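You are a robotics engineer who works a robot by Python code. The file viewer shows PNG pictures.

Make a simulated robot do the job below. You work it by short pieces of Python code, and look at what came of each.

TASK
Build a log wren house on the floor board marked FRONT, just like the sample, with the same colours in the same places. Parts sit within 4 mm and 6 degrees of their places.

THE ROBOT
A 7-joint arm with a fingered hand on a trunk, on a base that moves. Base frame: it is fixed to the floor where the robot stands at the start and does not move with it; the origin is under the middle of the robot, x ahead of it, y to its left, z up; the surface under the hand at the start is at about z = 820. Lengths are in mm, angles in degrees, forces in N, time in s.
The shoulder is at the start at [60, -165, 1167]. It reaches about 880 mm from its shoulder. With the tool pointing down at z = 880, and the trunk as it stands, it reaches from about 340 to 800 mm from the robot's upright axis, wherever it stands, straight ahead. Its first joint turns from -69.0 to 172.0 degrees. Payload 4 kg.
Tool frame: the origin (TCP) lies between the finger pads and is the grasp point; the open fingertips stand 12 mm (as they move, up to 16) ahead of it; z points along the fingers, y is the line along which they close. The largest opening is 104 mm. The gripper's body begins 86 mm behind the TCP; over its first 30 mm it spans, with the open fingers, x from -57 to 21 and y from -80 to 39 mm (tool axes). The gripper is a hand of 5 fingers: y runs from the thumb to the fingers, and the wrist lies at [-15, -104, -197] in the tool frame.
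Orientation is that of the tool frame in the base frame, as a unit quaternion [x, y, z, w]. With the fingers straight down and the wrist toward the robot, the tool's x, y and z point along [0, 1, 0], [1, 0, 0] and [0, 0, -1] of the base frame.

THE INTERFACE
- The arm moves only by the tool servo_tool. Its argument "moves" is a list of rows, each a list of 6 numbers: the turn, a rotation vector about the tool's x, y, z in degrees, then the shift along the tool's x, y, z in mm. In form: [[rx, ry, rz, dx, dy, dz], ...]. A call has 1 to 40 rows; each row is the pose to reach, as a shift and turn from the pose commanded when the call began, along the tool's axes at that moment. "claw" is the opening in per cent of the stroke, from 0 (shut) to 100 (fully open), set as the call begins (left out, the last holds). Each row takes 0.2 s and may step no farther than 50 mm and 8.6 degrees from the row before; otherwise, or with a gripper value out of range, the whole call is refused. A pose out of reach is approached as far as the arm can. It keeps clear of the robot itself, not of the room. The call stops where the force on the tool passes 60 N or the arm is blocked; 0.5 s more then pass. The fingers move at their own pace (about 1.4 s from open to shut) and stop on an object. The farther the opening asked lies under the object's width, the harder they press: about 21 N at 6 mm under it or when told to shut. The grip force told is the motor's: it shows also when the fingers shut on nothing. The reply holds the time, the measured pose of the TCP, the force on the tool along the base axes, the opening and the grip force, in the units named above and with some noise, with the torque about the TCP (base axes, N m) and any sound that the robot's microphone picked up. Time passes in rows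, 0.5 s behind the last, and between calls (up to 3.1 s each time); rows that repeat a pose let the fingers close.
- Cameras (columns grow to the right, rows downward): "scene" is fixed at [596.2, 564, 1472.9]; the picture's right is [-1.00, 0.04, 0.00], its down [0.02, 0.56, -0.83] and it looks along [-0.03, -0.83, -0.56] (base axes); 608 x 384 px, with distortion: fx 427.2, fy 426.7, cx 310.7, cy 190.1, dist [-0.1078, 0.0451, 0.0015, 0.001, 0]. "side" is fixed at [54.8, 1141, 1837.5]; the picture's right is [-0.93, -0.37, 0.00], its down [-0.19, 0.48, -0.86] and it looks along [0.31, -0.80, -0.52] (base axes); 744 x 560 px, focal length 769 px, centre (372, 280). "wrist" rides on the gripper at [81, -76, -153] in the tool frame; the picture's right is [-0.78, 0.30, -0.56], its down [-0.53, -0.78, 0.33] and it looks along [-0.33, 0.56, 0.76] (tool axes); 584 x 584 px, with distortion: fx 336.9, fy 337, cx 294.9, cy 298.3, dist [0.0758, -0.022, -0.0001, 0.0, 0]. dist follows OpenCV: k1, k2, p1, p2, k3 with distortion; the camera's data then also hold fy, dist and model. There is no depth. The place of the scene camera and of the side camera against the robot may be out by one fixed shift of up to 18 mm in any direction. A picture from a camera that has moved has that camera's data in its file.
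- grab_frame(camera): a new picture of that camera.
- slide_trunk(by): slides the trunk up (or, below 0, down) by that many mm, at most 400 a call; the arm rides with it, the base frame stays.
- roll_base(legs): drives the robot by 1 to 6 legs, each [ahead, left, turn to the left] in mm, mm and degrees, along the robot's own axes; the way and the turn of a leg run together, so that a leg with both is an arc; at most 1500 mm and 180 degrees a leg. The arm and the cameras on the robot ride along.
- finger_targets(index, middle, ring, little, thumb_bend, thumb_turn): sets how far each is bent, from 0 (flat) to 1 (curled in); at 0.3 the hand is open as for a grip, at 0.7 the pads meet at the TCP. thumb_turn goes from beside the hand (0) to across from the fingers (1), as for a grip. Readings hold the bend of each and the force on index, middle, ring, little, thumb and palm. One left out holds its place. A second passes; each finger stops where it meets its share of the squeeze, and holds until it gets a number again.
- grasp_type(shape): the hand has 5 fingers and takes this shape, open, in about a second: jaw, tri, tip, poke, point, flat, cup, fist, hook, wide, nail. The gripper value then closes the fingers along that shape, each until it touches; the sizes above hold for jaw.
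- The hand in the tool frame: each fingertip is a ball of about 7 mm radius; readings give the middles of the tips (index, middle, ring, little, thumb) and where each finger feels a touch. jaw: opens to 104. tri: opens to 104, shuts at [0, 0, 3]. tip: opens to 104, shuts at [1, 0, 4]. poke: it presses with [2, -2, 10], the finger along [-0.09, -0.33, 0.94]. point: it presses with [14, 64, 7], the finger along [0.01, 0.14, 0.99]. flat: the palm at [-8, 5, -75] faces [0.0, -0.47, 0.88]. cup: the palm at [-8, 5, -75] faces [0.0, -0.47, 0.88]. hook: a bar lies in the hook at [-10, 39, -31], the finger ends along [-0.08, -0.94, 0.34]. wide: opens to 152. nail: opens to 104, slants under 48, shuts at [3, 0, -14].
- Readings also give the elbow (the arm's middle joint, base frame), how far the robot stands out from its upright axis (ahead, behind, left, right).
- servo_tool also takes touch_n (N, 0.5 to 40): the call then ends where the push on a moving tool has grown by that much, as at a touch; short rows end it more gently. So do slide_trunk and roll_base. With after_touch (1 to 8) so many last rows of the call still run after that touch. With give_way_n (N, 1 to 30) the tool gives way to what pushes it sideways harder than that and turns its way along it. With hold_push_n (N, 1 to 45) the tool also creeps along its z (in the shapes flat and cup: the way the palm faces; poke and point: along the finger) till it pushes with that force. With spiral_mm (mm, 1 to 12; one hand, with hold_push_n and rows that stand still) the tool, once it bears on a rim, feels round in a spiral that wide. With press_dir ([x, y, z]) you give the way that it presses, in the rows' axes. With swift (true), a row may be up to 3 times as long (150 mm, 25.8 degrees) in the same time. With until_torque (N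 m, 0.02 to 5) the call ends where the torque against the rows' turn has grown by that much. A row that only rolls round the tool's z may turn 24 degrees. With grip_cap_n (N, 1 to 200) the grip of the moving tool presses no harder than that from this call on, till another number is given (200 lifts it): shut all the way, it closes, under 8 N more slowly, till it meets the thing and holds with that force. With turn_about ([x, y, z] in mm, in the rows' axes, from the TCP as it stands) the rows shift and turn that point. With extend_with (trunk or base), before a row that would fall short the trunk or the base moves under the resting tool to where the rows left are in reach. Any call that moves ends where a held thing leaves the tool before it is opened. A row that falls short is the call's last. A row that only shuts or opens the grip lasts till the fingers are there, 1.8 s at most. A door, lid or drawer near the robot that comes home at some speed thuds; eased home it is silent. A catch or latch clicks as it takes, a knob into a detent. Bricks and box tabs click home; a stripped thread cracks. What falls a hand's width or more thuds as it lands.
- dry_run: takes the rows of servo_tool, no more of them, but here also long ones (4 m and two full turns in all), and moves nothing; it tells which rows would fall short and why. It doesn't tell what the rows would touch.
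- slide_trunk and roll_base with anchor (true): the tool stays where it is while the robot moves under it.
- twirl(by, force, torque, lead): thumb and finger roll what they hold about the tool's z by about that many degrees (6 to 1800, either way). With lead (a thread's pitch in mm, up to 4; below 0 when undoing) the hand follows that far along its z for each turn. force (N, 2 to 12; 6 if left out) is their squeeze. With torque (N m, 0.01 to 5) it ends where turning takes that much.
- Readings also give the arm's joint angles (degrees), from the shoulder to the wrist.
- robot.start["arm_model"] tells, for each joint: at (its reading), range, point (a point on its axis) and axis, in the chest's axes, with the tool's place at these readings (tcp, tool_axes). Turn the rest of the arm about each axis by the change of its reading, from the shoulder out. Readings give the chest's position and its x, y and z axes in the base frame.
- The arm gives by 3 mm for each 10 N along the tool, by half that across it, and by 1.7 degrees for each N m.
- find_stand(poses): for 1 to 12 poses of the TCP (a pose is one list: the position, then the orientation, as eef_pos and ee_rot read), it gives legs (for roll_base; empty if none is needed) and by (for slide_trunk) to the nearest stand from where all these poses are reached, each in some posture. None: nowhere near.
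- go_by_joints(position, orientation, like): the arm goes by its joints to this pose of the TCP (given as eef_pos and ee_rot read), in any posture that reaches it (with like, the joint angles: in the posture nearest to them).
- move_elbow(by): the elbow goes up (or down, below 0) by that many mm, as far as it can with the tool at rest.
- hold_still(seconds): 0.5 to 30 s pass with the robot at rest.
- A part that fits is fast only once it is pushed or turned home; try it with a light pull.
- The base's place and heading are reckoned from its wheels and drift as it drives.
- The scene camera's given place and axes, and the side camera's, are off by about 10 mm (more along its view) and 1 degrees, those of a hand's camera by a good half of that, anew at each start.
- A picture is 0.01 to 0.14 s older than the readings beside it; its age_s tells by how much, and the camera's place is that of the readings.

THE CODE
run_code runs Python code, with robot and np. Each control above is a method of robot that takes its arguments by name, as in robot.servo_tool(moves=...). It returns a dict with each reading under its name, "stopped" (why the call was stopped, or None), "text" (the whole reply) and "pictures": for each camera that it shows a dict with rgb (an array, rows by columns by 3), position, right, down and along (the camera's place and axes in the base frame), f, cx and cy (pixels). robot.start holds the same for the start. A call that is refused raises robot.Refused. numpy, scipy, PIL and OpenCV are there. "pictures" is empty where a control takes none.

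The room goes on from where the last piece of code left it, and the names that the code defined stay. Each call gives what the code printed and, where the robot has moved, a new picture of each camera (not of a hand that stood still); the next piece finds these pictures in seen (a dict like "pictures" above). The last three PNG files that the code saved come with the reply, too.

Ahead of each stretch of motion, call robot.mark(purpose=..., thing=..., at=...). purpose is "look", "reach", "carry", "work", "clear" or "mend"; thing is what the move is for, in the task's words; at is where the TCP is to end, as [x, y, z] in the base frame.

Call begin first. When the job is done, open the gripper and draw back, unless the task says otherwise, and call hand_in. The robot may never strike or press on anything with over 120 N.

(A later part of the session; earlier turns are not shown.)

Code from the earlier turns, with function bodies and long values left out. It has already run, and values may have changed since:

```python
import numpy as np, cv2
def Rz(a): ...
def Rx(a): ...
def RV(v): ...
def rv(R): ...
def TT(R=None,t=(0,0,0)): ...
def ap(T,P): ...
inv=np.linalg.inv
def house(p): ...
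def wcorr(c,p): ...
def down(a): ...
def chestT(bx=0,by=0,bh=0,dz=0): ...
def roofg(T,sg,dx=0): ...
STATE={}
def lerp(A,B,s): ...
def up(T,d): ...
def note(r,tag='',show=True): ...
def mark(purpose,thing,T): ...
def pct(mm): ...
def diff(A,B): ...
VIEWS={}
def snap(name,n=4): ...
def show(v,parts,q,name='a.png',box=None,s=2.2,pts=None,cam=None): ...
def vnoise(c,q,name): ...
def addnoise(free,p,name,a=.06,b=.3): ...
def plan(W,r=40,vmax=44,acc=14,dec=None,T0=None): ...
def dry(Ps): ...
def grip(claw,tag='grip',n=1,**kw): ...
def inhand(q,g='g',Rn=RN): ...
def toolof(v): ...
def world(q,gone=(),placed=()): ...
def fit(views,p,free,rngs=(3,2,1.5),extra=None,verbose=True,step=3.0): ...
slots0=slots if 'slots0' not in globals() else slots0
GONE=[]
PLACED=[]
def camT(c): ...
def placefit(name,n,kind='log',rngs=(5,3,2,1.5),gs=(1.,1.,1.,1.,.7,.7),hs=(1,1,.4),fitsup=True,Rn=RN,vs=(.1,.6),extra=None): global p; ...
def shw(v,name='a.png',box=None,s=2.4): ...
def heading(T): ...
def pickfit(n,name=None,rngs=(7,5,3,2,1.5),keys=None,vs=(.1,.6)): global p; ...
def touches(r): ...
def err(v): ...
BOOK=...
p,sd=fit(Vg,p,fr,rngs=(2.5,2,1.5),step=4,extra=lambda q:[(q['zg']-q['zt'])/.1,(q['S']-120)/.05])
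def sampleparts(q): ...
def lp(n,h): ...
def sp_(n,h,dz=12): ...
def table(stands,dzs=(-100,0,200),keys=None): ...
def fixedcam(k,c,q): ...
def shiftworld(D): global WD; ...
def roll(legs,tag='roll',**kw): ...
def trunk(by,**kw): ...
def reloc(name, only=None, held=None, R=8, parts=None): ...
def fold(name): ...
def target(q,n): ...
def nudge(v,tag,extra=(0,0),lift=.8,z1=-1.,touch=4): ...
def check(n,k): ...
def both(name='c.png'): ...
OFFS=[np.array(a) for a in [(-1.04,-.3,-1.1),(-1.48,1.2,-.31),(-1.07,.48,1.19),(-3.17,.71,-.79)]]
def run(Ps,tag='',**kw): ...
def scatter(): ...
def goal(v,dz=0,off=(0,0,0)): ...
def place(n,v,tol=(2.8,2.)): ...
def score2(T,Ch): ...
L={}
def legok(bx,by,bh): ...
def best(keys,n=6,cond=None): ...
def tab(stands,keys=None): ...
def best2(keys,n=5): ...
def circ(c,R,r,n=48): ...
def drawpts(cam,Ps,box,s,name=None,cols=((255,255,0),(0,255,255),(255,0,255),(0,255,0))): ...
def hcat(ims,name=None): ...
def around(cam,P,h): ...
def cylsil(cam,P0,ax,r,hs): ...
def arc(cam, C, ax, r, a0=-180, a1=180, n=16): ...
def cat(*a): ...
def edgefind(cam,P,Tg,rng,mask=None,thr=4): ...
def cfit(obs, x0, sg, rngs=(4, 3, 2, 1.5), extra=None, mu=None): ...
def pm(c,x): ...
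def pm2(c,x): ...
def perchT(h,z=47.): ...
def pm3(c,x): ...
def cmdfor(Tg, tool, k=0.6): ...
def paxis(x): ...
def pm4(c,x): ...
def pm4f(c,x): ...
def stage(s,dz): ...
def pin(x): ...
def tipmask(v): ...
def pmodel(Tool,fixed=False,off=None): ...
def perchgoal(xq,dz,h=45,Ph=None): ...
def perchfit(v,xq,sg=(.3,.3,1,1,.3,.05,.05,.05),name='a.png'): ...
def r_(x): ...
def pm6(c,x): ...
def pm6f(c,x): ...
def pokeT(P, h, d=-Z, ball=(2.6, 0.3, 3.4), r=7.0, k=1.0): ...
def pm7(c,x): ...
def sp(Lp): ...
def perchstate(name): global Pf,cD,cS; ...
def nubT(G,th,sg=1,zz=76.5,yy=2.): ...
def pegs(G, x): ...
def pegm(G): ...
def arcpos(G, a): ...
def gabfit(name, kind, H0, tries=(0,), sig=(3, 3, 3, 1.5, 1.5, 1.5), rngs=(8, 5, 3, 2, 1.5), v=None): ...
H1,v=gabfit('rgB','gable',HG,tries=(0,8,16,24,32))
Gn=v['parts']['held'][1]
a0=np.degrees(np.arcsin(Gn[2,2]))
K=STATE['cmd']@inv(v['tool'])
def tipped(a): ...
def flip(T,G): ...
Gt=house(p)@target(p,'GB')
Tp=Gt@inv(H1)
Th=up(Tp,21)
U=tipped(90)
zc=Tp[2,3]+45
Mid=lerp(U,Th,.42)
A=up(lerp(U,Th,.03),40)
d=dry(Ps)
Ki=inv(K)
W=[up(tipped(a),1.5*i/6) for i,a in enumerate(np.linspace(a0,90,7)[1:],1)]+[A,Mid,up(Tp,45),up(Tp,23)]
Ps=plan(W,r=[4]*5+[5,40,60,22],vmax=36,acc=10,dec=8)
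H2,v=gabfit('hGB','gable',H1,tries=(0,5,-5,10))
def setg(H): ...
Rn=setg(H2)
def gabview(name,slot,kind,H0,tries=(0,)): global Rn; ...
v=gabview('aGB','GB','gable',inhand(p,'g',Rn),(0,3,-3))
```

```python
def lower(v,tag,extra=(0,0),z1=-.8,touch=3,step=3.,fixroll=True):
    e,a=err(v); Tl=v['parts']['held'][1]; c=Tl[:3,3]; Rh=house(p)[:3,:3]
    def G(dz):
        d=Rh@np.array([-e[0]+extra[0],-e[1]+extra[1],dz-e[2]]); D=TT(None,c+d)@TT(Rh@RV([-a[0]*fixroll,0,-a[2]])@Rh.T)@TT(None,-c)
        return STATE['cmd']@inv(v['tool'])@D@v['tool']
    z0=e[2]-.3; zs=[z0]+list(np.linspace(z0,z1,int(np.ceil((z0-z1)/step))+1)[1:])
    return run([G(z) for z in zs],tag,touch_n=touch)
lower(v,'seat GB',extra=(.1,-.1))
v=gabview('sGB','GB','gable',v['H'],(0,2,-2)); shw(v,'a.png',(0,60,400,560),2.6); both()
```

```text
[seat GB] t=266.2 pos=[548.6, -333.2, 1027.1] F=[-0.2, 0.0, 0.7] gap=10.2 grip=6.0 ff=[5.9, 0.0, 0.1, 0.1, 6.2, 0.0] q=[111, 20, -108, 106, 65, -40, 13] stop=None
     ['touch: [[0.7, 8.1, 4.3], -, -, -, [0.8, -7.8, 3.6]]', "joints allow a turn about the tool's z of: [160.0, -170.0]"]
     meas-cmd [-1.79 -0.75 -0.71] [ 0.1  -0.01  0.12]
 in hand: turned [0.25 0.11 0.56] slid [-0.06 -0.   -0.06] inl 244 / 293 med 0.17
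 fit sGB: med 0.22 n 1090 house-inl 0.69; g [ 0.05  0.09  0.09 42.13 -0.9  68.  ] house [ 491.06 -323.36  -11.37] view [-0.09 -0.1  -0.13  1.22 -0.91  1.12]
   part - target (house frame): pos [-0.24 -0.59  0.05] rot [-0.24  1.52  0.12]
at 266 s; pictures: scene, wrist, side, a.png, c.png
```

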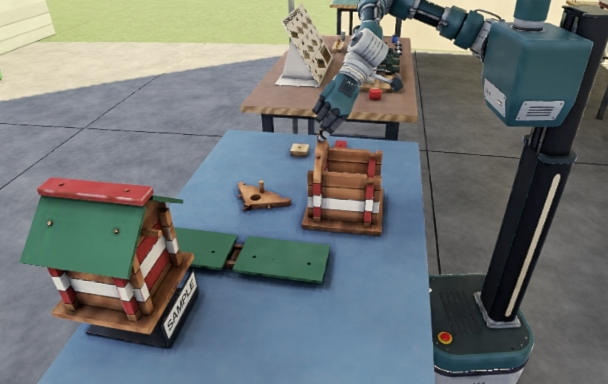

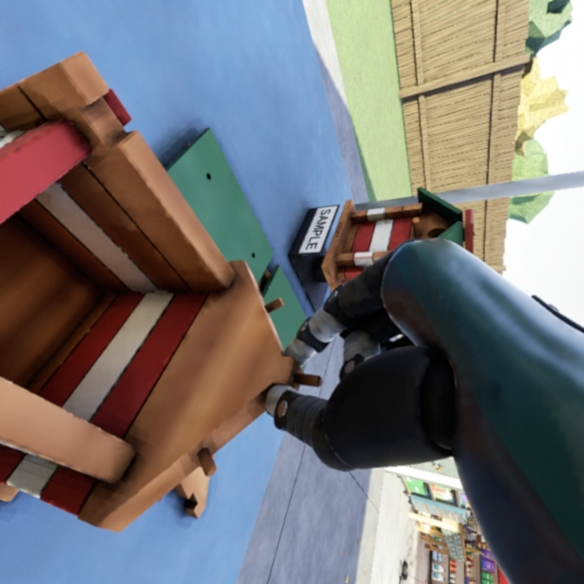

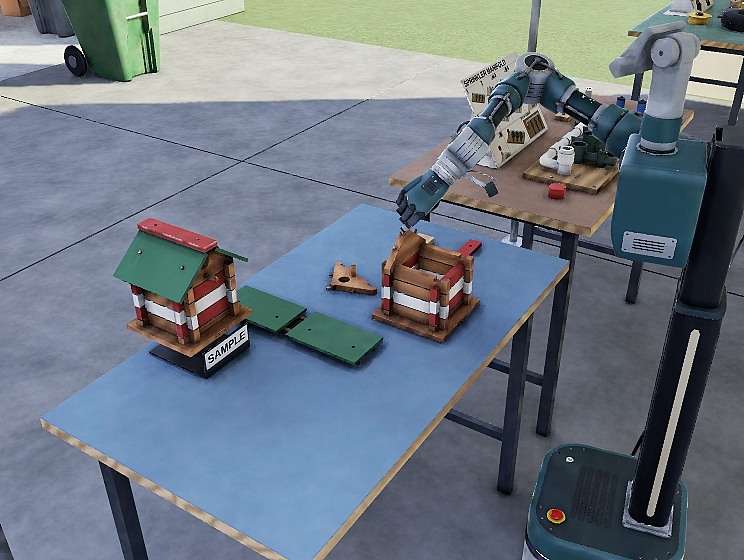

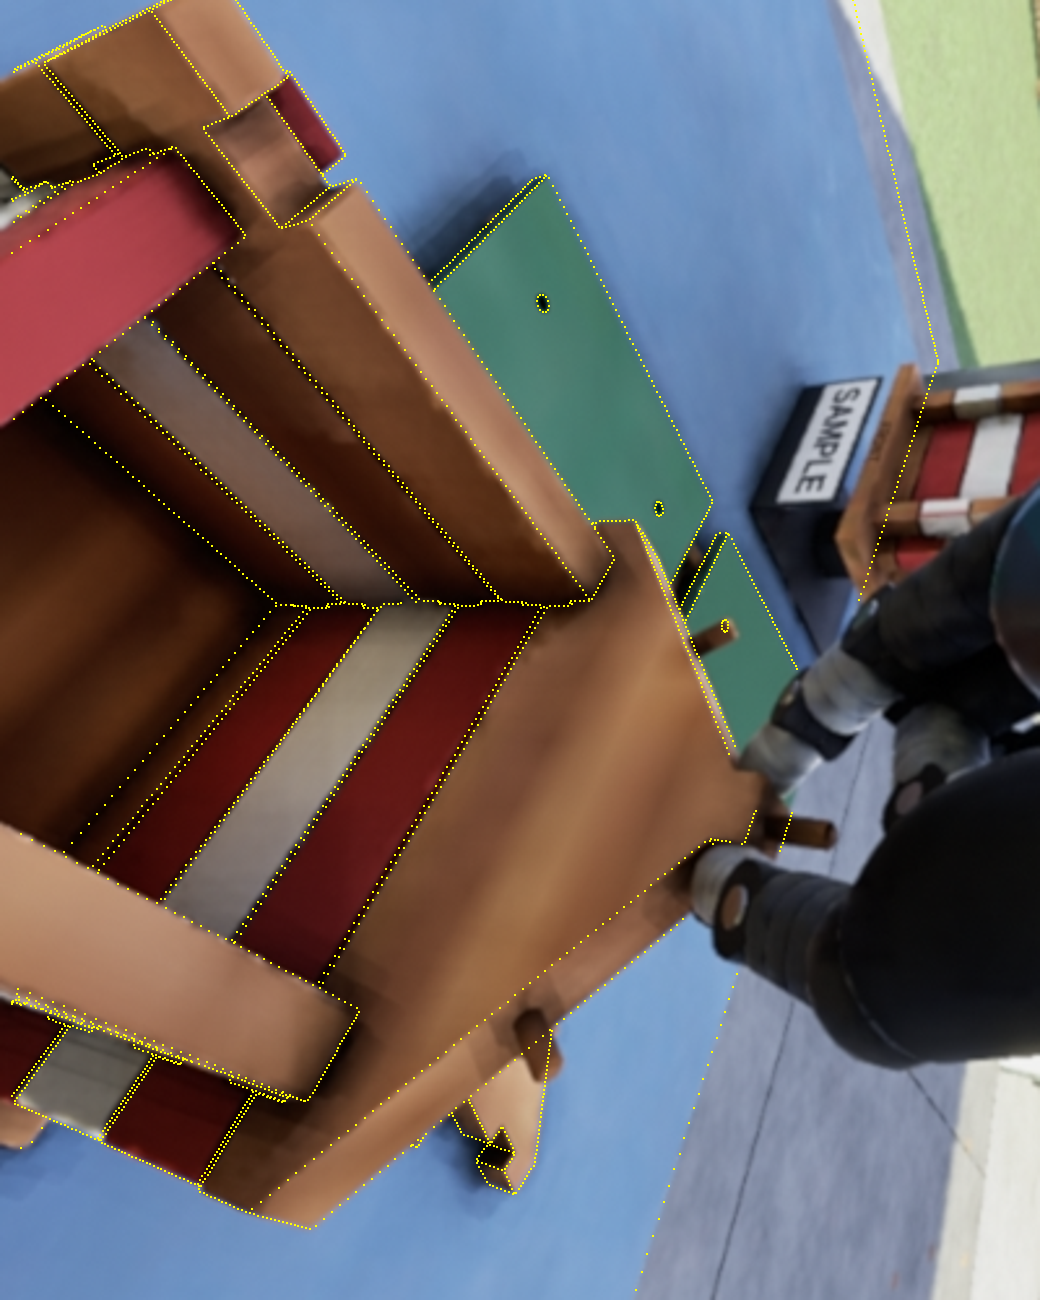

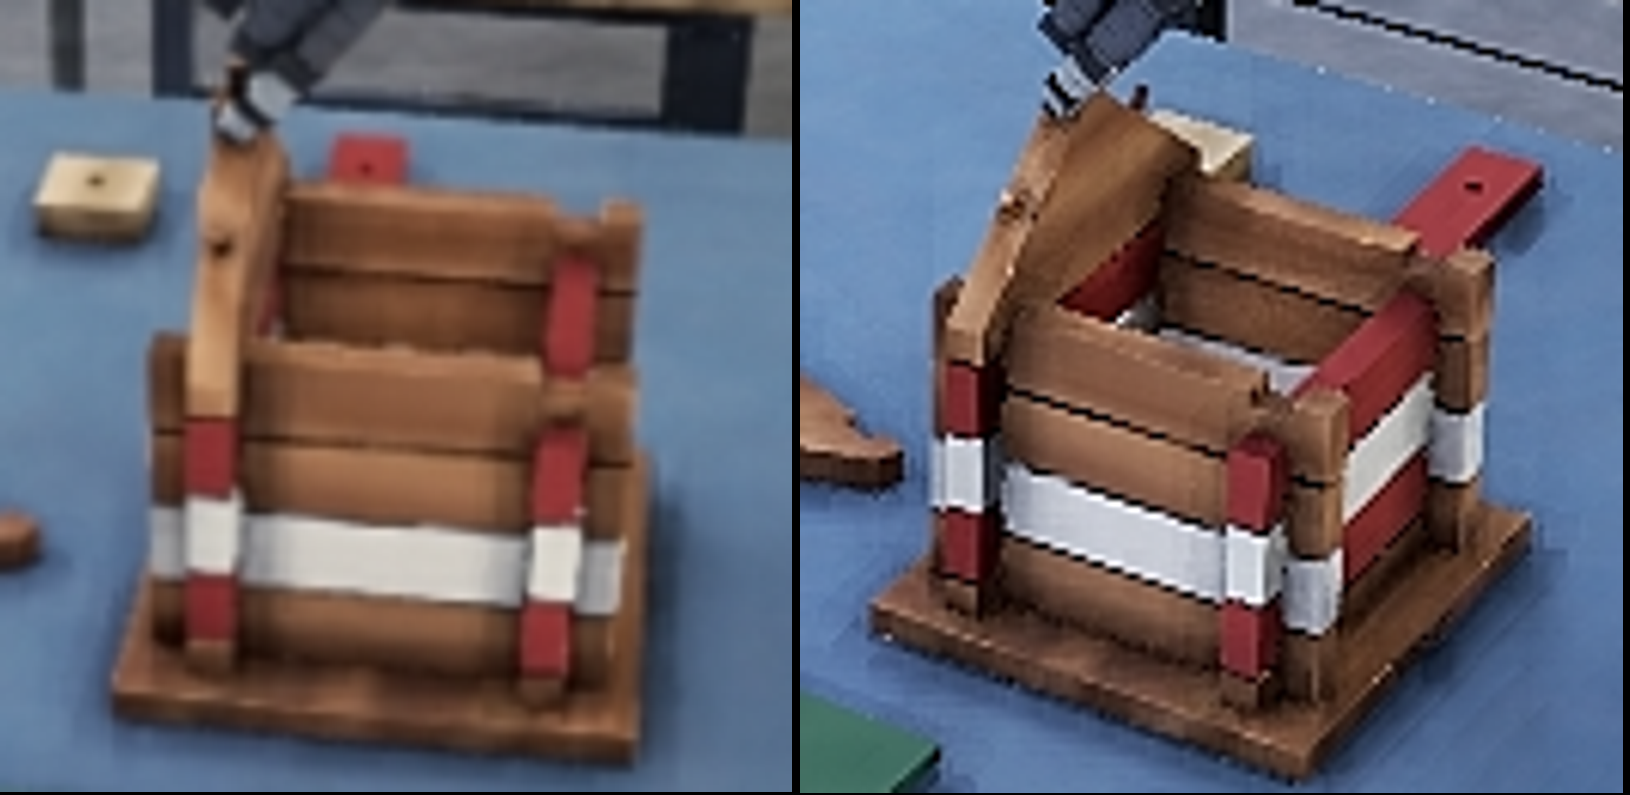

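```python
mark('clear','back gable',up(STATE['cmd'],40)); r=grip(pct(36),'open',2)
def setfull(n,M):
    T=slots0(p)[n][1]; rr=rv(M[:3,:3]@T[:3,:3].T); p[n+'_r'],p[n+'_p'],p[n+'_a']=rr; p[n+'_x'],p[n+'_y'],p[n+'_z']=M[:3,3]-T[:3,3]
setfull('GB',v['M']); p['GB_p']=.3; PLACED.append('GB')
def slotfit(name,ns,sg=(1,1,.7,.7,1.5,.7),vs=(.1,.6),hs=(.3,.3,.1),rngs=(4,3,2,1.5),v=None):
    global p
    v=v or snap(name); fr={}; addnoise(fr,p,name,*vs)
    for n in ns:
        for k,s in zip('xyzrpa',sg): p.setdefault(f'{n}_{k}',0.); fr[f'{n}_{k}']=(None,s)
    for k,s in zip('xya',hs): fr['h'+k]=(None,s)
    c0=wcorr(v['c'],p); X=inv(camT(c0))@toolof(v); cam=lambda q:vnoise(c0,q,name); parts=lambda q:world(q,GONE,PLACED)
    p,sd=fit([dict(cam=cam,parts=parts,mask=v['mask'])],p,fr,rngs=rngs,verbose=False,step=2.5); BOOK[name]=(list(GONE),list(PLACED))
    v.update(cam=cam(p),parts=parts(p),tool=camT(cam(p))@X)
    print(' fit',name,'med',round(sd['med'],2),'inl',sd['inl'],'/',sd['n'],'house',np.array([p['hx'],p['hy'],p['ha']]))
    for n in ns: print('   ',n,np.array([p[f'{n}_{k}'] for k in 'xyzrpa']),'sd',np.array([sd[f'{n}_{k}'] for k in 'xyzrpa']))
    return v
v=slotfit('oGB',['GB']); shw(v,'a.png',(0,60,400,560),2.2)
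W0=world(p,GONE,PLACED); GF0=W0['gF'][1]; Hs=house(p); GFs=Hs@slots0(p)['GF'][1]; SL={k:Hs@v_[1] for k,v_ in slots0(p).items()}
def upright(G): return G@TT(None,(0,-7.9,0))@TT(Rx(-90))@TT(None,(0,7.9,0))
for th in(0,10,20): L[f'gFpick{th}']=[nubT(GF0,th),up(nubT(GF0,th),40),nubT(upright(GF0),70),up(nubT(upright(GF0),70),120)]
L['gFput']=[nubT(GFs,70),up(nubT(GFs,70),45),nubT(GFs,60)]
L['ro2pick']=[roofg(W0['ro2'][1],1,-25),up(roofg(W0['ro2'][1],1,-25),50)]
DZ=(0,80,160,235); XY=[(bx,by,bh) for bx in range(80,321,40) for by in range(-320,81,40) for bh in(0,15) if legok(bx,by,bh)]
KK=['gFpick0','gFpick10','gFpick20','gFput','ro2pick','RRput']
S2={k:np.array([[min(score2(T,chestT(*s_,dz))[0] for T in L[k]) for dz in DZ] for s_ in XY]) for k in KK}
def best3(keys,n=4):
    m=np.min([S2[k] for k in keys],0); idx=np.argsort(-m.ravel())[:n]; print(keys,[(XY[i//len(DZ)],DZ[i%len(DZ)],int(m.ravel()[i])) for i in idx])
for th in(0,10,20):
    best3([f'gFpick{th}','gFput']); best3([f'gFpick{th}','gFput','ro2pick','RRput']); best2([f'gFpick{th}','gFput','ro2pick','RRput'],2)
```

```text
[open] t=268.1 pos=[548.4, -333.2, 1026.8] F=[0.3, 0.0, -0.5] gap=35.0 grip=0.1 ff=[0.0, 0.0, 0.0, 0.0, 0.0, 0.0] q=[111, 20, -108, 106, 65, -40, 13] stop=None
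     ['mean force: [-0.07, 0.09, 0.14]', "joints allow a turn about the tool's z of: [160.0, -170.0]"]
     meas-cmd [-1.99 -0.75 -1.01] [ 0.1  -0.01  0.12]
 fit oGB med 0.24 inl 868 / 1101 house [ 491.01 -323.31  -11.37]
    GB [-0.17 -0.7   0.16 -0.14 -0.22  0.18] sd [0.31 0.09 0.18 0.15 0.32 0.21]
['gFpick0', 'gFput'] [((280, 40, 15), 235, 5), ((280, 0, 15), 160, 4), ((240, 0, 15), 160, 4), ((320, 80, 15), 160, 3)]
['gFpick0', 'gFput', 'ro2pick', 'RRput'] [((280, 40, 15), 235, 5), ((280, 0, 15), 160, 4), ((240, 0, 15), 160, 4), ((320, 80, 15), 160, 3)]
['gFpick0', 'gFput', 'ro2pick', 'RRput']
    (240, 0, 15) 9 [(80, 11), (235, 9), (80, 54), (160, 12)]
    (280, 0, 15) 9 [(0, 11), (235, 9), (160, 60), (160, 9)]
['gFpick10', 'gFput'] [((280, 40, 15), 235, 5), ((280, 0, 15), 160, 4), ((240, 0, 15), 160, 4), ((320, 80, 15), 160, 3)]
['gFpick10', 'gFput', 'ro2pick', 'RRput'] [((280, 40, 15), 235, 5), ((280, 0, 15), 160, 4), ((240, 0, 15), 160, 4), ((320, 80, 15), 160, 3)]
['gFpick10', 'gFput', 'ro2pick', 'RRput']
    (240, 0, 15) 9 [(80, 11), (235, 9), (80, 54), (160, 12)]
    (280, 0, 15) 9 [(0, 11), (235, 9), (160, 60), (160, 9)]
['gFpick20', 'gFput'] [((280, 0, 15), 160, 4), ((240, 0, 15), 160, 4), ((320, 80, 15), 160, 3), ((280, 40, 0), 160, 2)]
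['gFpick20', 'gFput', 'ro2pick', 'RRput'] [((280, 0, 15), 160, 4), ((240, 0, 15), 160, 4), ((320, 80, 15), 160, 3), ((280, 40, 0), 160, 2)]
['gFpick20', 'gFput', 'ro2pick', 'RRput']
    (240, 0, 15) 9 [(80, 11), (235, 9), (80, 54), (160, 12)]
    (280, 0, 15) 9 [(0, 11), (235, 9), (160, 60), (160, 9)]
at 268 s; pictures: scene, wrist, side, a.png
```

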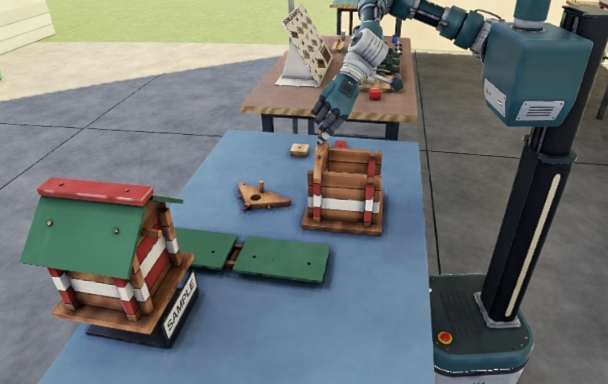

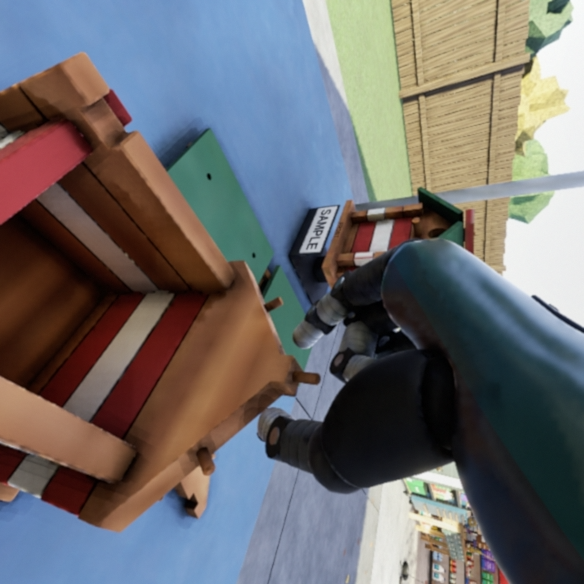

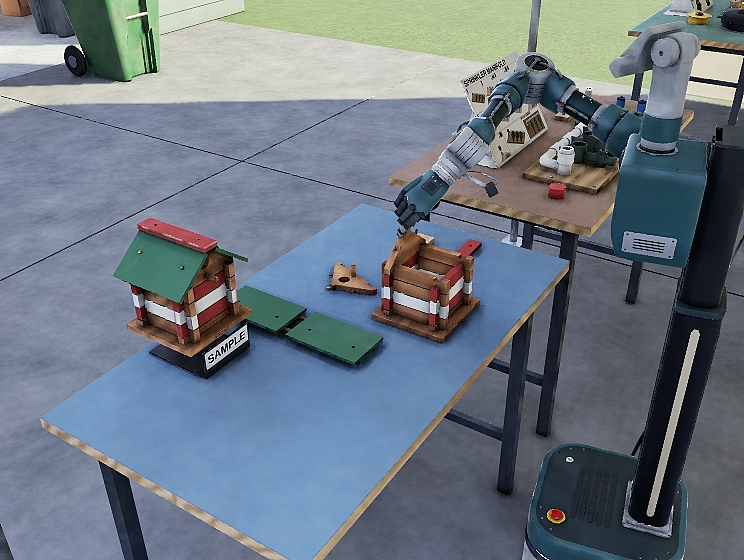

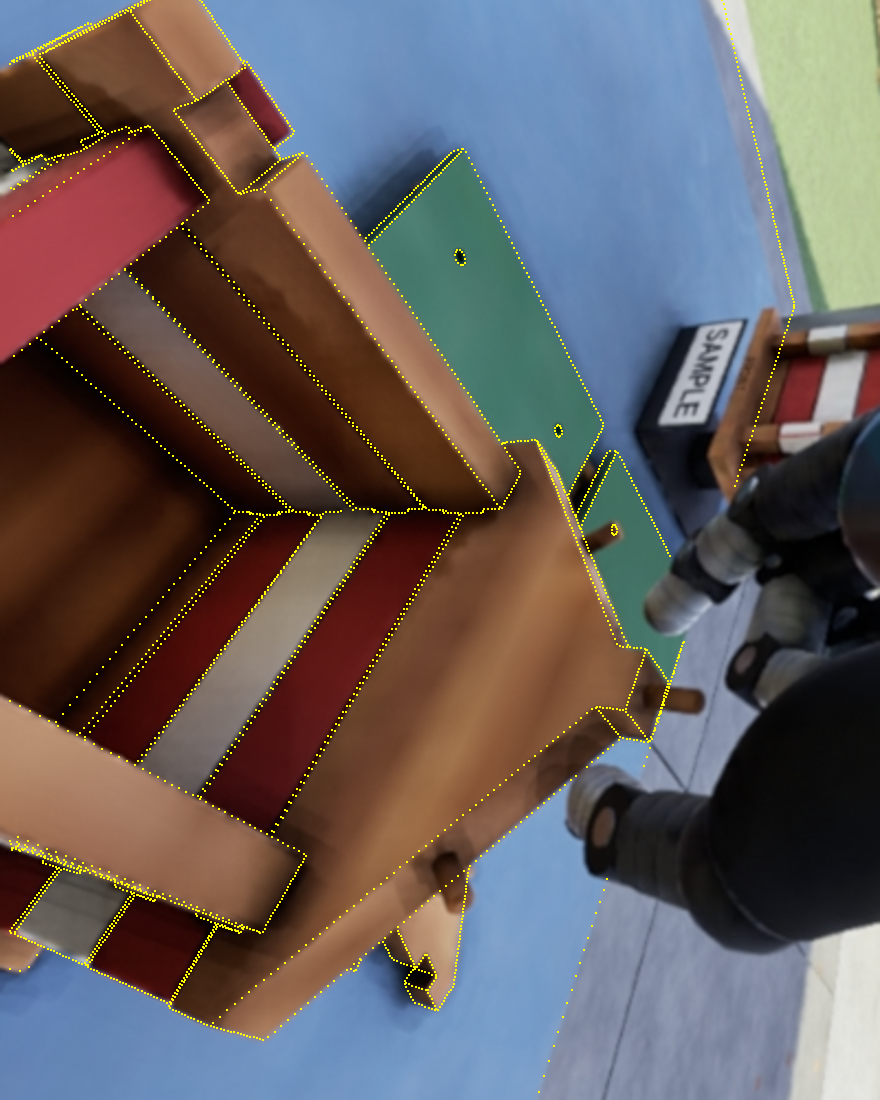

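```python
L['gFpickU']=[nubT(GF0,25,-1),up(nubT(GF0,25,-1),40)]
for ph in(-15,0,15,30):
    L[f'gFupU{ph}']=[nubT(upright(GF0),90-ph,-1),up(nubT(upright(GF0),90-ph,-1),130)]
    L[f'gFputU{ph}']=[nubT(GFs,90-ph,-1),up(nubT(GFs,90-ph,-1),45)]
L['ro1pick']=[roofg(W0['ro1'][1],-1),up(roofg(W0['ro1'][1],-1),50)]
DZ=(0,80,160,235); XY=[(bx,by,bh) for bx in range(-40,281,40) for by in range(-200,241,40) for bh in(-15,0,15) if legok(bx,by,bh)]
KK=['gFpickU','ro1pick','RLput','cappick','capput','ro2pick','RRput','gFput','gFpick10']+[f'gF{k}U{ph}' for k in('up','put') for ph in(-15,0,15,30)]
S2={k:np.array([[min(score2(T,chestT(*s_,dz))[0] for T in L[k]) for dz in DZ] for s_ in XY]) for k in KK}
for ph in(-15,0,15,30):
    best3([f'gFputU{ph}'],3); best3(['gFpickU',f'gFupU{ph}',f'gFputU{ph}'],3); best3(['gFpickU',f'gFupU{ph}',f'gFputU{ph}','ro1pick','RLput'],3)
best3(['gFpick10'],4); best3(['gFput','ro1pick','RLput'],4); best3(['gFpick10','ro2pick'],4); best3(['ro2pick','RRput','cappick','capput'],4)
```

```text
['gFputU-15'] [((40, 240, 15), 235, 40), ((80, 240, 15), 235, 38), ((80, 200, 15), 235, 36)]
['gFpickU', 'gFupU-15', 'gFputU-15'] [((120, 200, 15), 160, 28), ((200, 240, 15), 235, 27), ((200, 240, 0), 160, 26)]
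['gFpickU', 'gFupU-15', 'gFputU-15', 'ro1pick', 'RLput'] [((120, 240, 0), 80, 24), ((200, 240, 15), 235, 24), ((160, 240, 0), 160, 23)]
['gFputU0'] [((0, 240, 15), 235, 41), ((40, 240, 15), 235, 40), ((-40, 240, 15), 235, 40)]
['gFpickU', 'gFupU0', 'gFputU0'] [((120, 240, 0), 80, 26), ((160, 240, -15), 80, 26), ((160, 240, -15), 0, 23)]
['gFpickU', 'gFupU0', 'gFputU0', 'ro1pick', 'RLput'] [((120, 240, 0), 80, 24), ((160, 240, -15), 80, 23), ((160, 240, 0), 160, 22)]
['gFputU15'] [((-40, 240, 15), 160, 39), ((-40, 240, -15), 235, 37), ((-40, 240, 0), 235, 36)]
['gFpickU', 'gFupU15', 'gFputU15'] [((40, 200, 15), 0, 21), ((120, 240, 0), 0, 19), ((120, 240, 0), 80, 18)]
['gFpickU', 'gFupU15', 'gFputU15', 'ro1pick', 'RLput'] [((120, 240, 0), 0, 19), ((120, 240, 0), 80, 18), ((80, 200, 0), 0, 18)]
['gFputU30'] [((-40, 240, 0), 235, 36), ((-40, 240, -15), 235, 36), ((0, 240, -15), 235, 35)]
['gFpickU', 'gFupU30', 'gFputU30'] [((80, -200, -15), 0, 12), ((120, 240, 0), 0, 12), ((160, 240, -15), 0, 11)]
['gFpickU', 'gFupU30', 'gFputU30', 'ro1pick', 'RLput'] [((120, 240, 0), 0, 12), ((160, 240, -15), 0, 11), ((40, 160, 0), 0, 11)]
['gFpick10'] [((240, -200, 15), 160, 34), ((240, -160, 15), 160, 29), ((200, -200, 15), 160, 29), ((240, -200, 0), 160, 29)]
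['gFput', 'ro1pick', 'RLput'] [((120, 240, -15), 160, 30), ((80, 200, -15), 160, 28), ((0, 240, 15), 80, 28), ((80, 200, 0), 160, 28)]
['gFpick10', 'ro2pick'] [((240, -200, 15), 160, 34), ((240, -160, 15), 160, 29), ((200, -200, 15), 160, 29), ((240, -200, 0), 160, 29)]
['ro2pick', 'RRput', 'cappick', 'capput'] [((200, -40, -15), 80, 18), ((160, -40, 0), 0, 17), ((120, -40, 15), 80, 16), ((160, -80, 0), 0, 16)]
at 268 s; pictures: none, as the robot has not moved
```

```python
L['gFp10']=[nubT(GF0,10),up(nubT(GF0,10),40)]; L['gFp20']=[nubT(GF0,20),up(nubT(GF0,20),40)]
L['gFup']=[nubT(upright(GF0),70),up(nubT(upright(GF0),70),60)]
tab([(240,-200,0,0),(240,-200,0,80),(240,-200,0,160),(240,-120,0,80),(240,-120,0,160),(280,-120,0,160),(200,-250,0,80),(250,-280,0,120)],['gFp10','gFp20','gFup'])
tab([(60,0,0,80),(60,0,0,160),(20,0,0,160),(60,80,0,80),(60,80,0,160),(20,80,0,120),(80,160,0,120),(20,40,0,160)],['gFput','ro1pick','RLput','cappick','capput'])
TA=TT(down(80),(675,-375,940)); print([round(score2(TA,chestT(*(np.array([-3,-454])*(1-s)+np.array([240,-160])*s),0,0))[0]) for s in np.linspace(0,1,6)],[round(score2(TA,chestT(240,-160,0,dz))[0]) for dz in(60,120,160)])
```

```text
(240,-200,0,0)    (240,-200,0,80)   (240,-200,0,160)    (240,-120,0,80)   (240,-120,0,160)   (280,-120,0,160)    (200,-250,0,80)   (250,-280,0,120)
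gFp10                     23                 27                 29                 25                 27                 31                 23                 31
gFp20                     19                 21                 11                 20                 11                 26                 -8                 24
gFup                      29                 34                 34                 27                 24                 26                 35                 42
                 (60,0,0,80)       (60,0,0,160)       (20,0,0,160)       (60,80,0,80)      (60,80,0,160)      (20,80,0,120)     (80,160,0,120)      (20,40,0,160)
gFput                     13                 17                 23                 26                 30                 32                 33                 28
ro1pick                   17                 19                  5                 21                 23                 25                 24                 15
RLput                     32                 36                 37                 29                 36                 35                 31                 39
cappick                   51                 53                 46                 42                 25                 25                -26                 32
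capput                    36                 42                 42                 28                 38                 34                 27                 40
[30, 47, 54, 48, 39, 32] [34, 38, 42]
at 268 s; pictures: none, as the robot has not moved
```

```python
trunk(100)
Tg=nubT(GF0,12); mark('reach','front gable',Tg)
TA=TT(down(85),(685,-368,1010)); C=STATE['cmd']
Ps=plan([up(lerp(C,TA,.55),45),TA],r=60,acc=12); d=dry(Ps); print(len(Ps),d[:40],[P[:3,3].round().tolist() for P in Ps])
if d.startswith('every row'):
    run(Ps,'toward gF')
    b=np.array(STATE['r']['robot x, y, heading']); dB=Rz(-b[2])[:2,:2]@(np.array([240,-130.])-b[:2]); print(dB)
    r=note(robot.roll_base(legs=[[float(dB[0]),float(dB[1]),0.]],anchor=True),'roll'); print(r['robot x, y, heading'],diff(STATE['T'],STATE['cmd'])); BOOK.clear()
    v=snap('tgF'); show(v,world(p,GONE,PLACED),p,'a.png',s=2)
```

```text
[trunk] t=270.0 pos=[548.7, -333.5, 1126.9] F=[0.3, 0.2, 0.4] gap=35.0 grip=0.1 ff=[0.1, 0.1, 0.0, 0.0, 0.1, 0.0] q=[111, 20, -109, 106, 65, -40, 14] stop=None
    chest [0.7, -456.5, 1269.5]
9 every row is in reach
fingertips at the  [[555.0, -334.0, 1127.0], [567.0, -337.0, 1124.0], [586.0, -342.0, 1118.0], [613.0, -349.0, 1105.0], [639.0, -356.0, 1080.0], [660.0, -361.0, 1051.0], [673.0, -365.0, 1029.0], [682.0, -367.0, 1015.0], [685.0, -368.0, 1010.0]]
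[toward gF] t=273.0 pos=[685.1, -368.4, 1009.3] F=[0.0, 0.1, -0.3] gap=35.0 grip=0.0 ff=[0.1, 0.0, 0.0, 0.1, 0.1, 0.0] q=[85, 0, -91, 29, 122, -66, -66] stop=None
     ["joints allow a turn about the tool's z of: [140.0, 0.0]"]
     meas-cmd [ 0.1 -0.4 -0.7] [ 0.34 -0.01  0.07]
[241.2  325.07]
[roll] t=281.6 pos=[678.0, -374.3, 1010.2] F=[-0.6, -0.7, -0.2] gap=35.0 grip=0.1 ff=[0.0, 0.1, 0.0, 0.0, 0.0, 0.0] q=[86, 74, -97, 106, 120, -61, -65] stop=None
[231.2, -133.4, -0.3] (array([-7. , -6.3,  0.2]), array([ 0.34, -0.01,  0.07]))
at 282 s; pictures: scene, wrist, side, a.png
```

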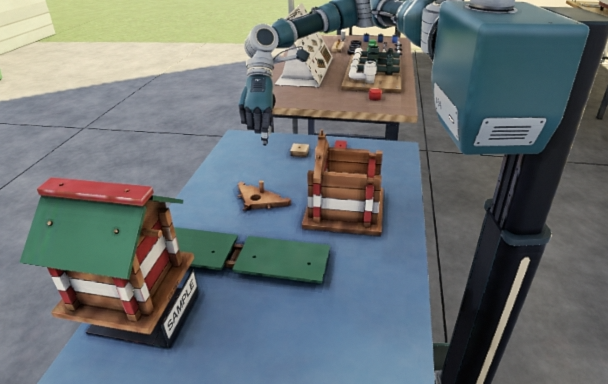

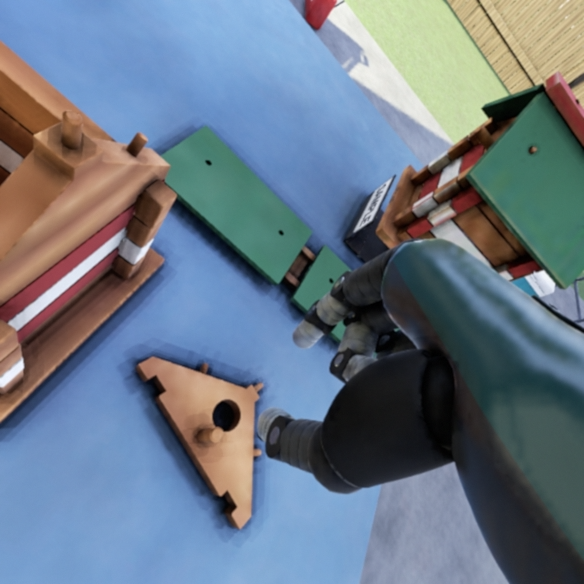

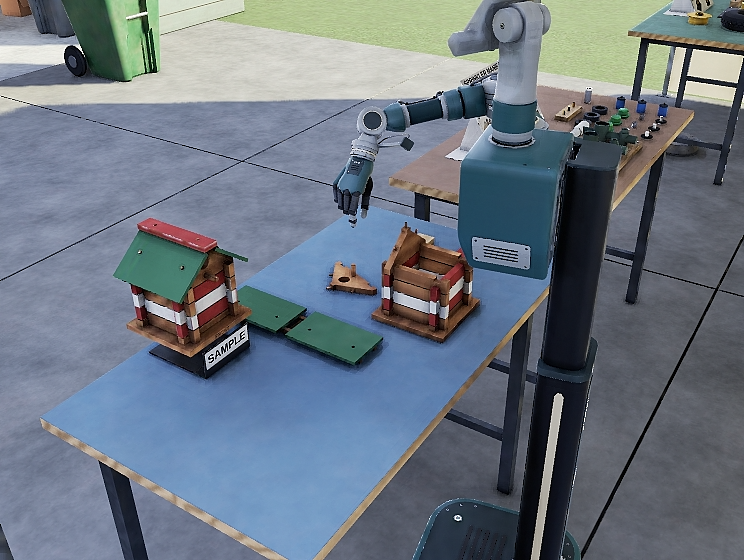

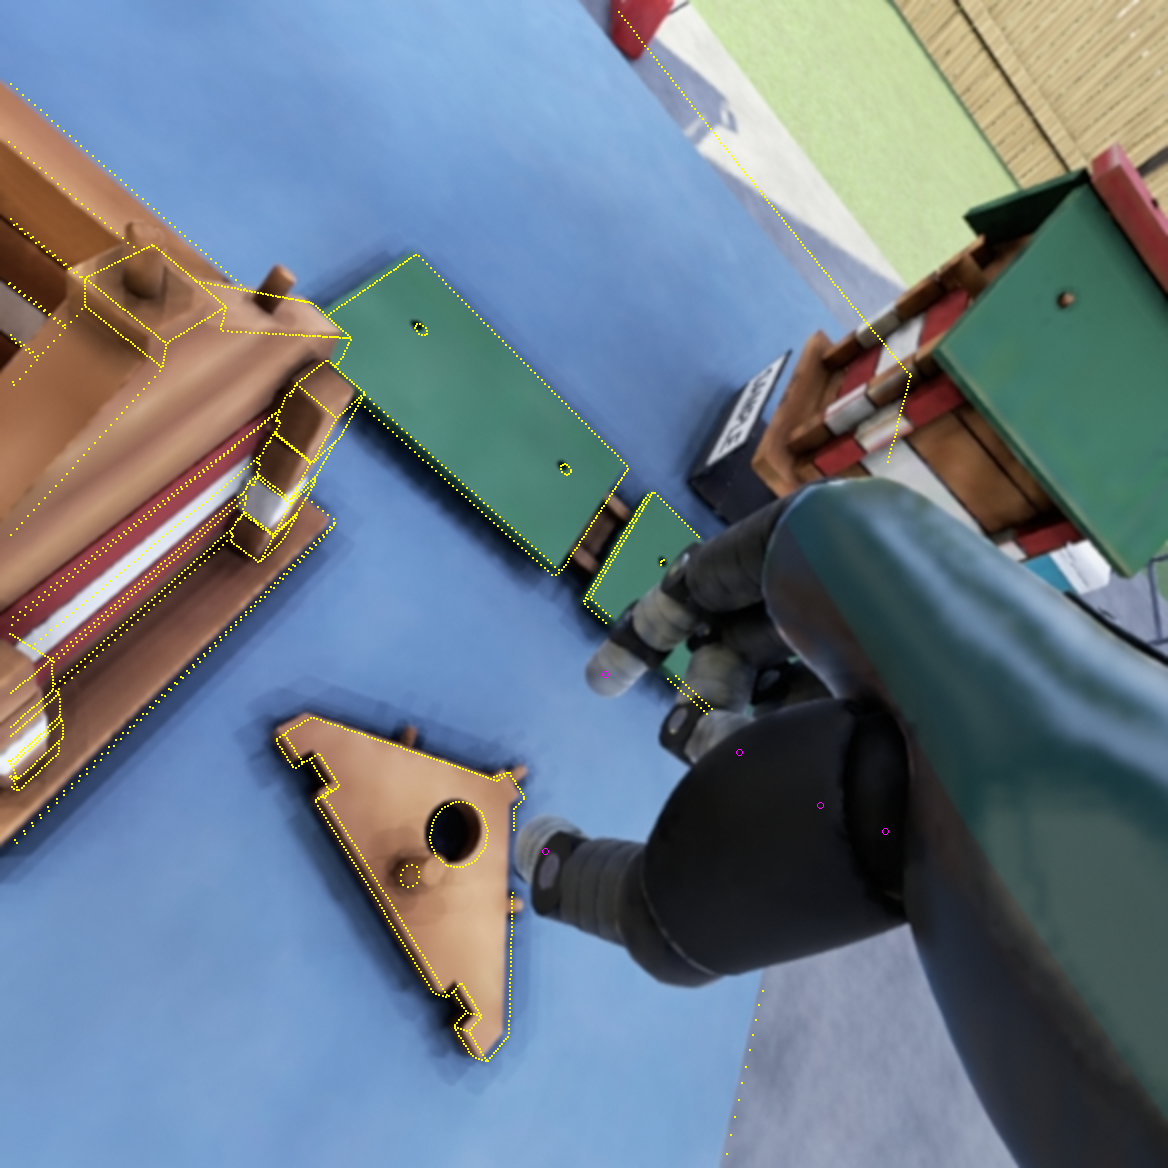

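```python
STATE['cmd']=STATE['T'].copy(); OFFS.clear()
def relocate(name,only=None,rngs=(9,6,4,2.5,1.5),starts=((0,0),(3,0),(-3,0),(0,3),(0,-3))):
    global p
    v=VIEWS[name] if name in VIEWS else snap(name); c0=wcorr(v['c'],p); W_=world(p,GONE,PLACED); best=None
    for dx,dy in starts:
        q=dict(p); fr={}; addnoise(fr,q,name,.1,.6); fr[f'{name}_2']=(0,1.); fr[f'{name}_3']=(0,10); fr[f'{name}_4']=(0,10); q[f'{name}_3']=dx; q[f'{name}_4']=dy
        q,sd=fit([dict(cam=lambda q:vnoise(c0,q,name),parts=lambda q:W_,mask=v['mask'],only=only)],q,fr,rngs=rngs,verbose=False,step=3.5)
        if best is None or sd['inl']>best[1]['inl']: best=(q,sd)
    p,sd=best; print(' drift',np.array([p[f'{name}_{j}'] for j in range(6)]),'inl',sd['inl'],'/',sd['n'],'med',round(sd['med'],2)); fold(name)
    v.update(cam=vnoise(c0,p,name),parts=world(p,GONE,PLACED)); v['tool']=camT(v['cam'])@inv(camT(c0))@toolof(v); return v
v=relocate('tgF'); v=slotfit('tgF',['GB'],sg=(.4,.2,.2,.15,.4,.2),v=v); shw(v,'b.png',None,2)
GF0=world(p,GONE,PLACED)['gF'][1]; Tg=nubT(GF0,12,zz=76.8,yy=2.3); G=cmdfor(up(Tg,16),v['tool'],0); C=STATE['cmd']
Ps=plan([up(G,60),G],r=50,acc=12,dec=7); d=dry(Ps); print(len(Ps),d[:40],[P[:3,3].round().tolist() for P in Ps])
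if d.startswith('every row') and v is not None:
    run(Ps,'hover gF',claw=pct(31))
    v=pickfit('gF','hgF',vs=(.05,.5)); shw(v,'a.png',(0,150,420,584),2.6); tp=np.array(STATE['r']['fingertips'])
    print('tips in gable frame',ap(inv(v['parts']['gF'][1])@v['tool'],tp[[0,4]]))
```

```text
drift [-0.23 -0.01 -0.08  2.81  1.03  0.96] inl 732 / 904 med 0.29
 fit tgF med 0.22 inl 986 / 1165 house [ 488.26 -325.09  -11.36]
    GB [-0.41 -0.6   0.24 -0.06 -0.07  0.33] sd [0.14 0.15 0.17 0.1  0.13 0.13]
14 every row is in reach
fingertips at the  [[679.0, -374.0, 1008.0], [682.0, -372.0, 1003.0], [687.0, -368.0, 994.0], [695.0, -364.0, 982.0], [702.0, -359.0, 970.0], [709.0, -355.0, 958.0], [716.0, -350.0, 946.0], [723.0, -345.0, 934.0], [730.0, -341.0, 923.0], [735.0, -338.0, 906.0], [737.0, -336.0, 882.0], [738.0, -336.0, 864.0], [738.0, -336.0, 854.0], [738.0, -336.0, 850.0]]
[hover gF] t=285.4 pos=[740.1, -334.7, 850.5] F=[0.6, -0.2, -0.5] gap=30.2 grip=0.0 ff=[0.1, 0.0, 0.0, 0.1, 0.1, 0.0] q=[74, 29, -103, 54, 116, -94, -122] stop=None
     ["joints allow a turn about the tool's z of: [270.0, -60.0]"]
     meas-cmd [2.09 1.34 0.92] [-0.22 -0.08 -0.  ]
 fit hgF: med 0.31; gF moved by [-0.37  0.28 -0.11] inliers 322 / 351 house [ 488.79 -325.09  -11.31] view [-0.08  0.06  0.04 -1.35 -1.   -0.1 ]
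tips in gable frame [[ 21.41  16.97  79.05]
 [-24.3   17.99  79.15]]
at 285 s; pictures: scene, wrist, side, b.png, a.png
```

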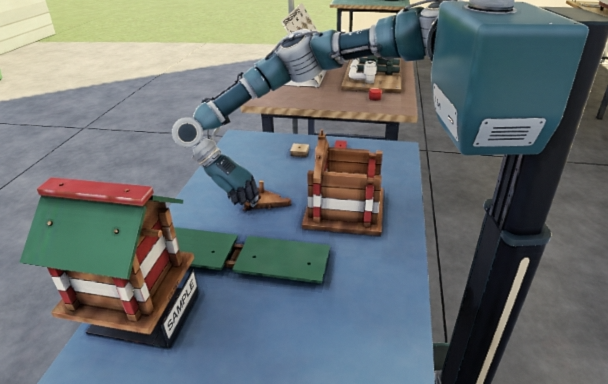

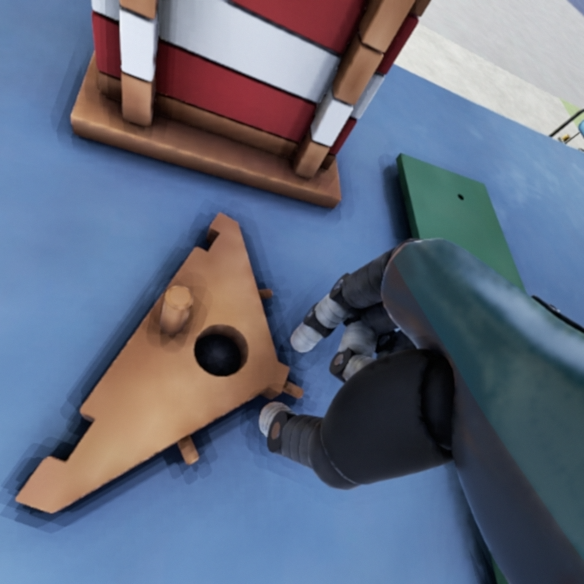

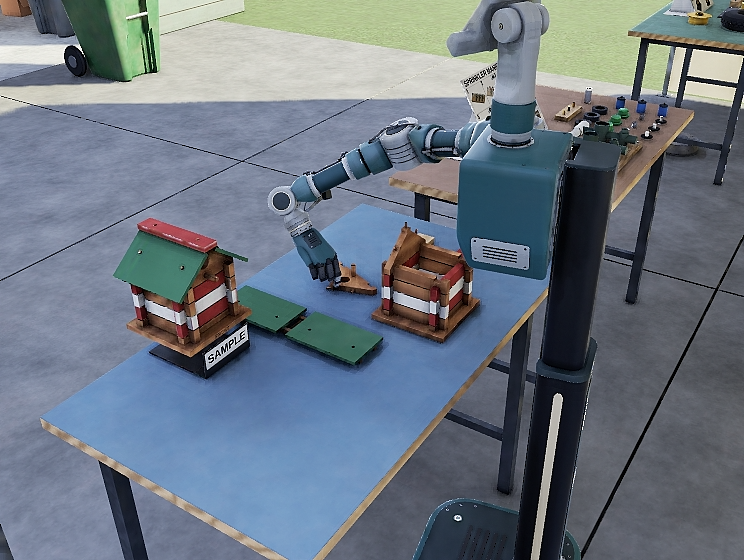

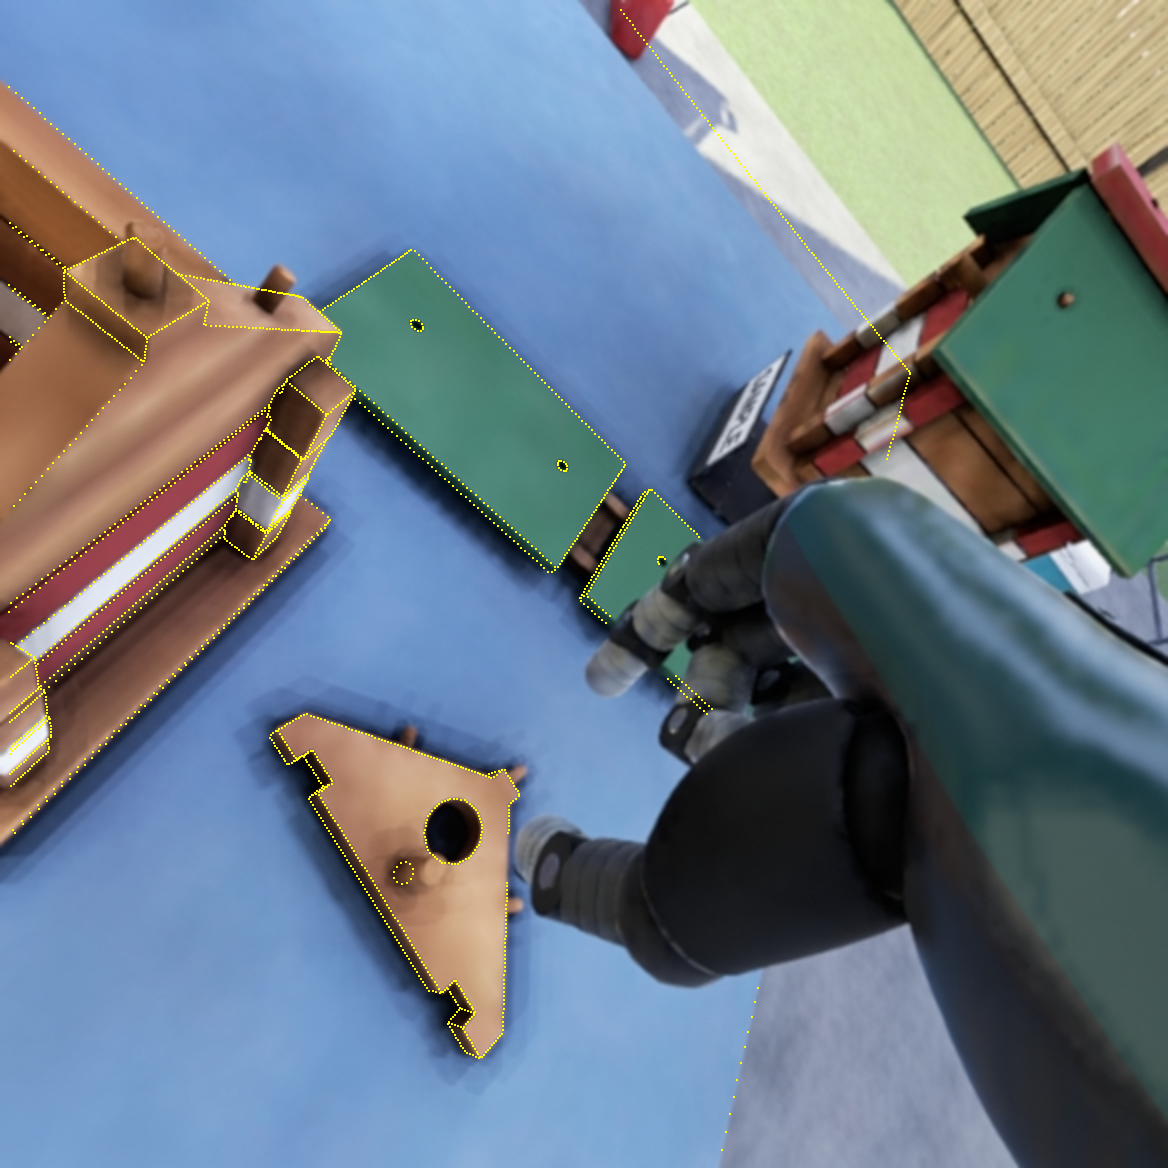

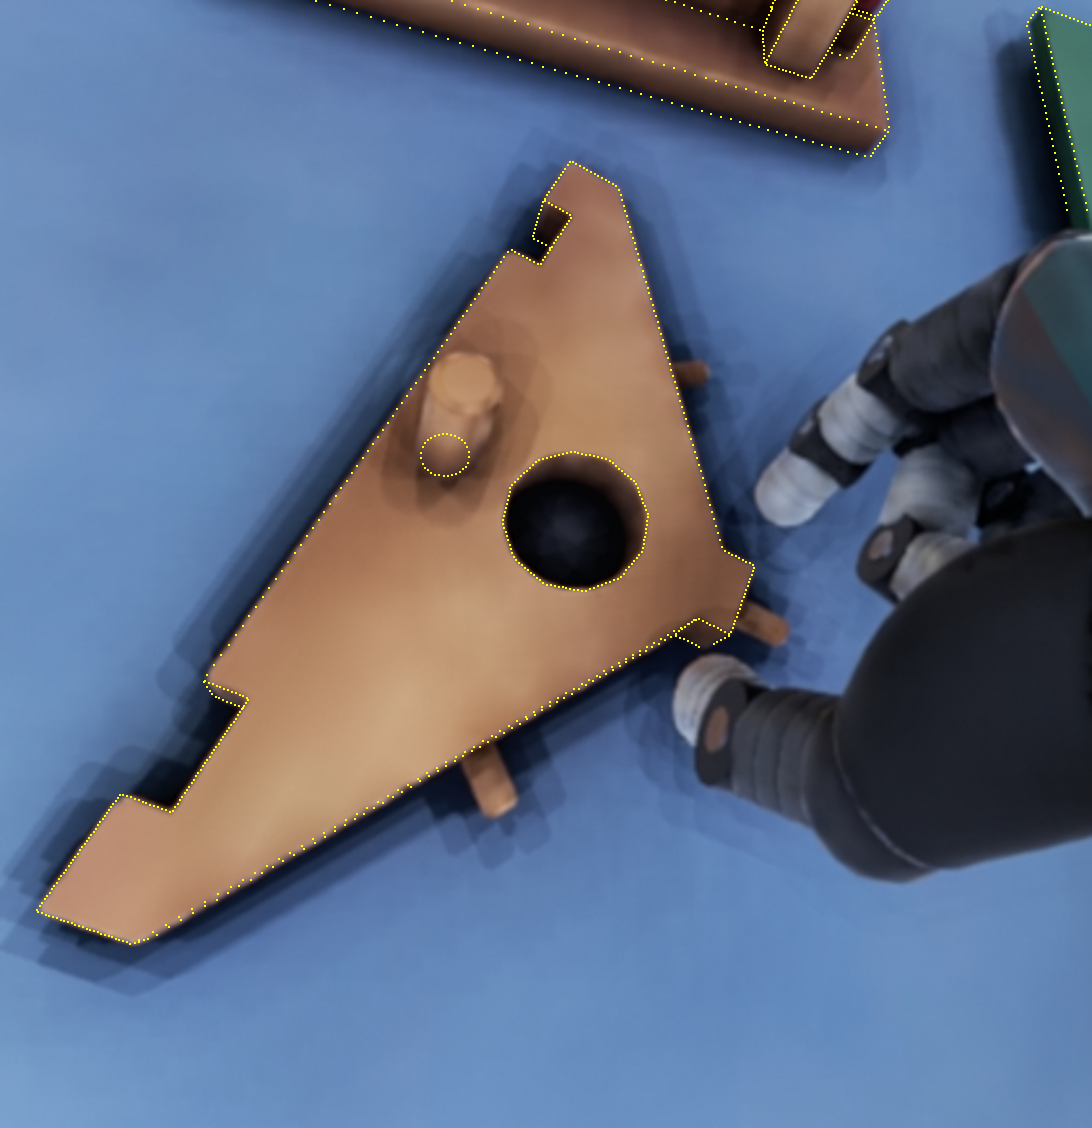

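```python
GF0=world(p,GONE,PLACED)['gF'][1]; G=cmdfor(nubT(GF0,12,zz=76.7,yy=2.5),v['tool'],.55)
run([up(G,10),up(G,4),G],'down gF')
v=pickfit('gF','dgF',vs=(.05,.5)); Gi=inv(v['parts']['gF'][1])@v['tool']; m=ap(Gi,(.5,-.7,3.3)); print('pinch centre in gable frame',m)
if 75.6<m[2]<77.8 and abs(m[0])<2.5 and 0<m[1]<4.2:
    r=grip(0,n=2,grip_cap_n=15)
    v=pickfit('gF','ggF',vs=(.05,.5)); Gi=inv(v['parts']['gF'][1])@v['tool']
    print('touch',[ap(Gi,t) for t in touches(r) if t is not None])
shw(v,'a.png',(0,150,420,584),2.6)
```

```text
[down gF] t=286.3 pos=[738.3, -334.0, 834.0] F=[0.1, 0.3, 0.2] gap=30.2 grip=0.1 ff=[0.0, 0.0, 0.0, 0.1, 0.1, 0.0] q=[72, 28, -103, 52, 116, -93, -123] stop=None
     ["joints allow a turn about the tool's z of: [90.0, -60.0]"]
     meas-cmd [ 2.13  1.94 -0.57] [-0.3   0.09 -0.05]
 fit dgF: med 0.33; gF moved by [-0.15  0.31 -0.03] inliers 345 / 377 house [ 488.97 -324.88  -11.26] view [-0.08  0.04  0.09 -1.01 -1.84 -0.44]
pinch centre in gable frame [-0.42  2.67 77.94]
at 286 s; pictures: scene, wrist, side, a.png
```

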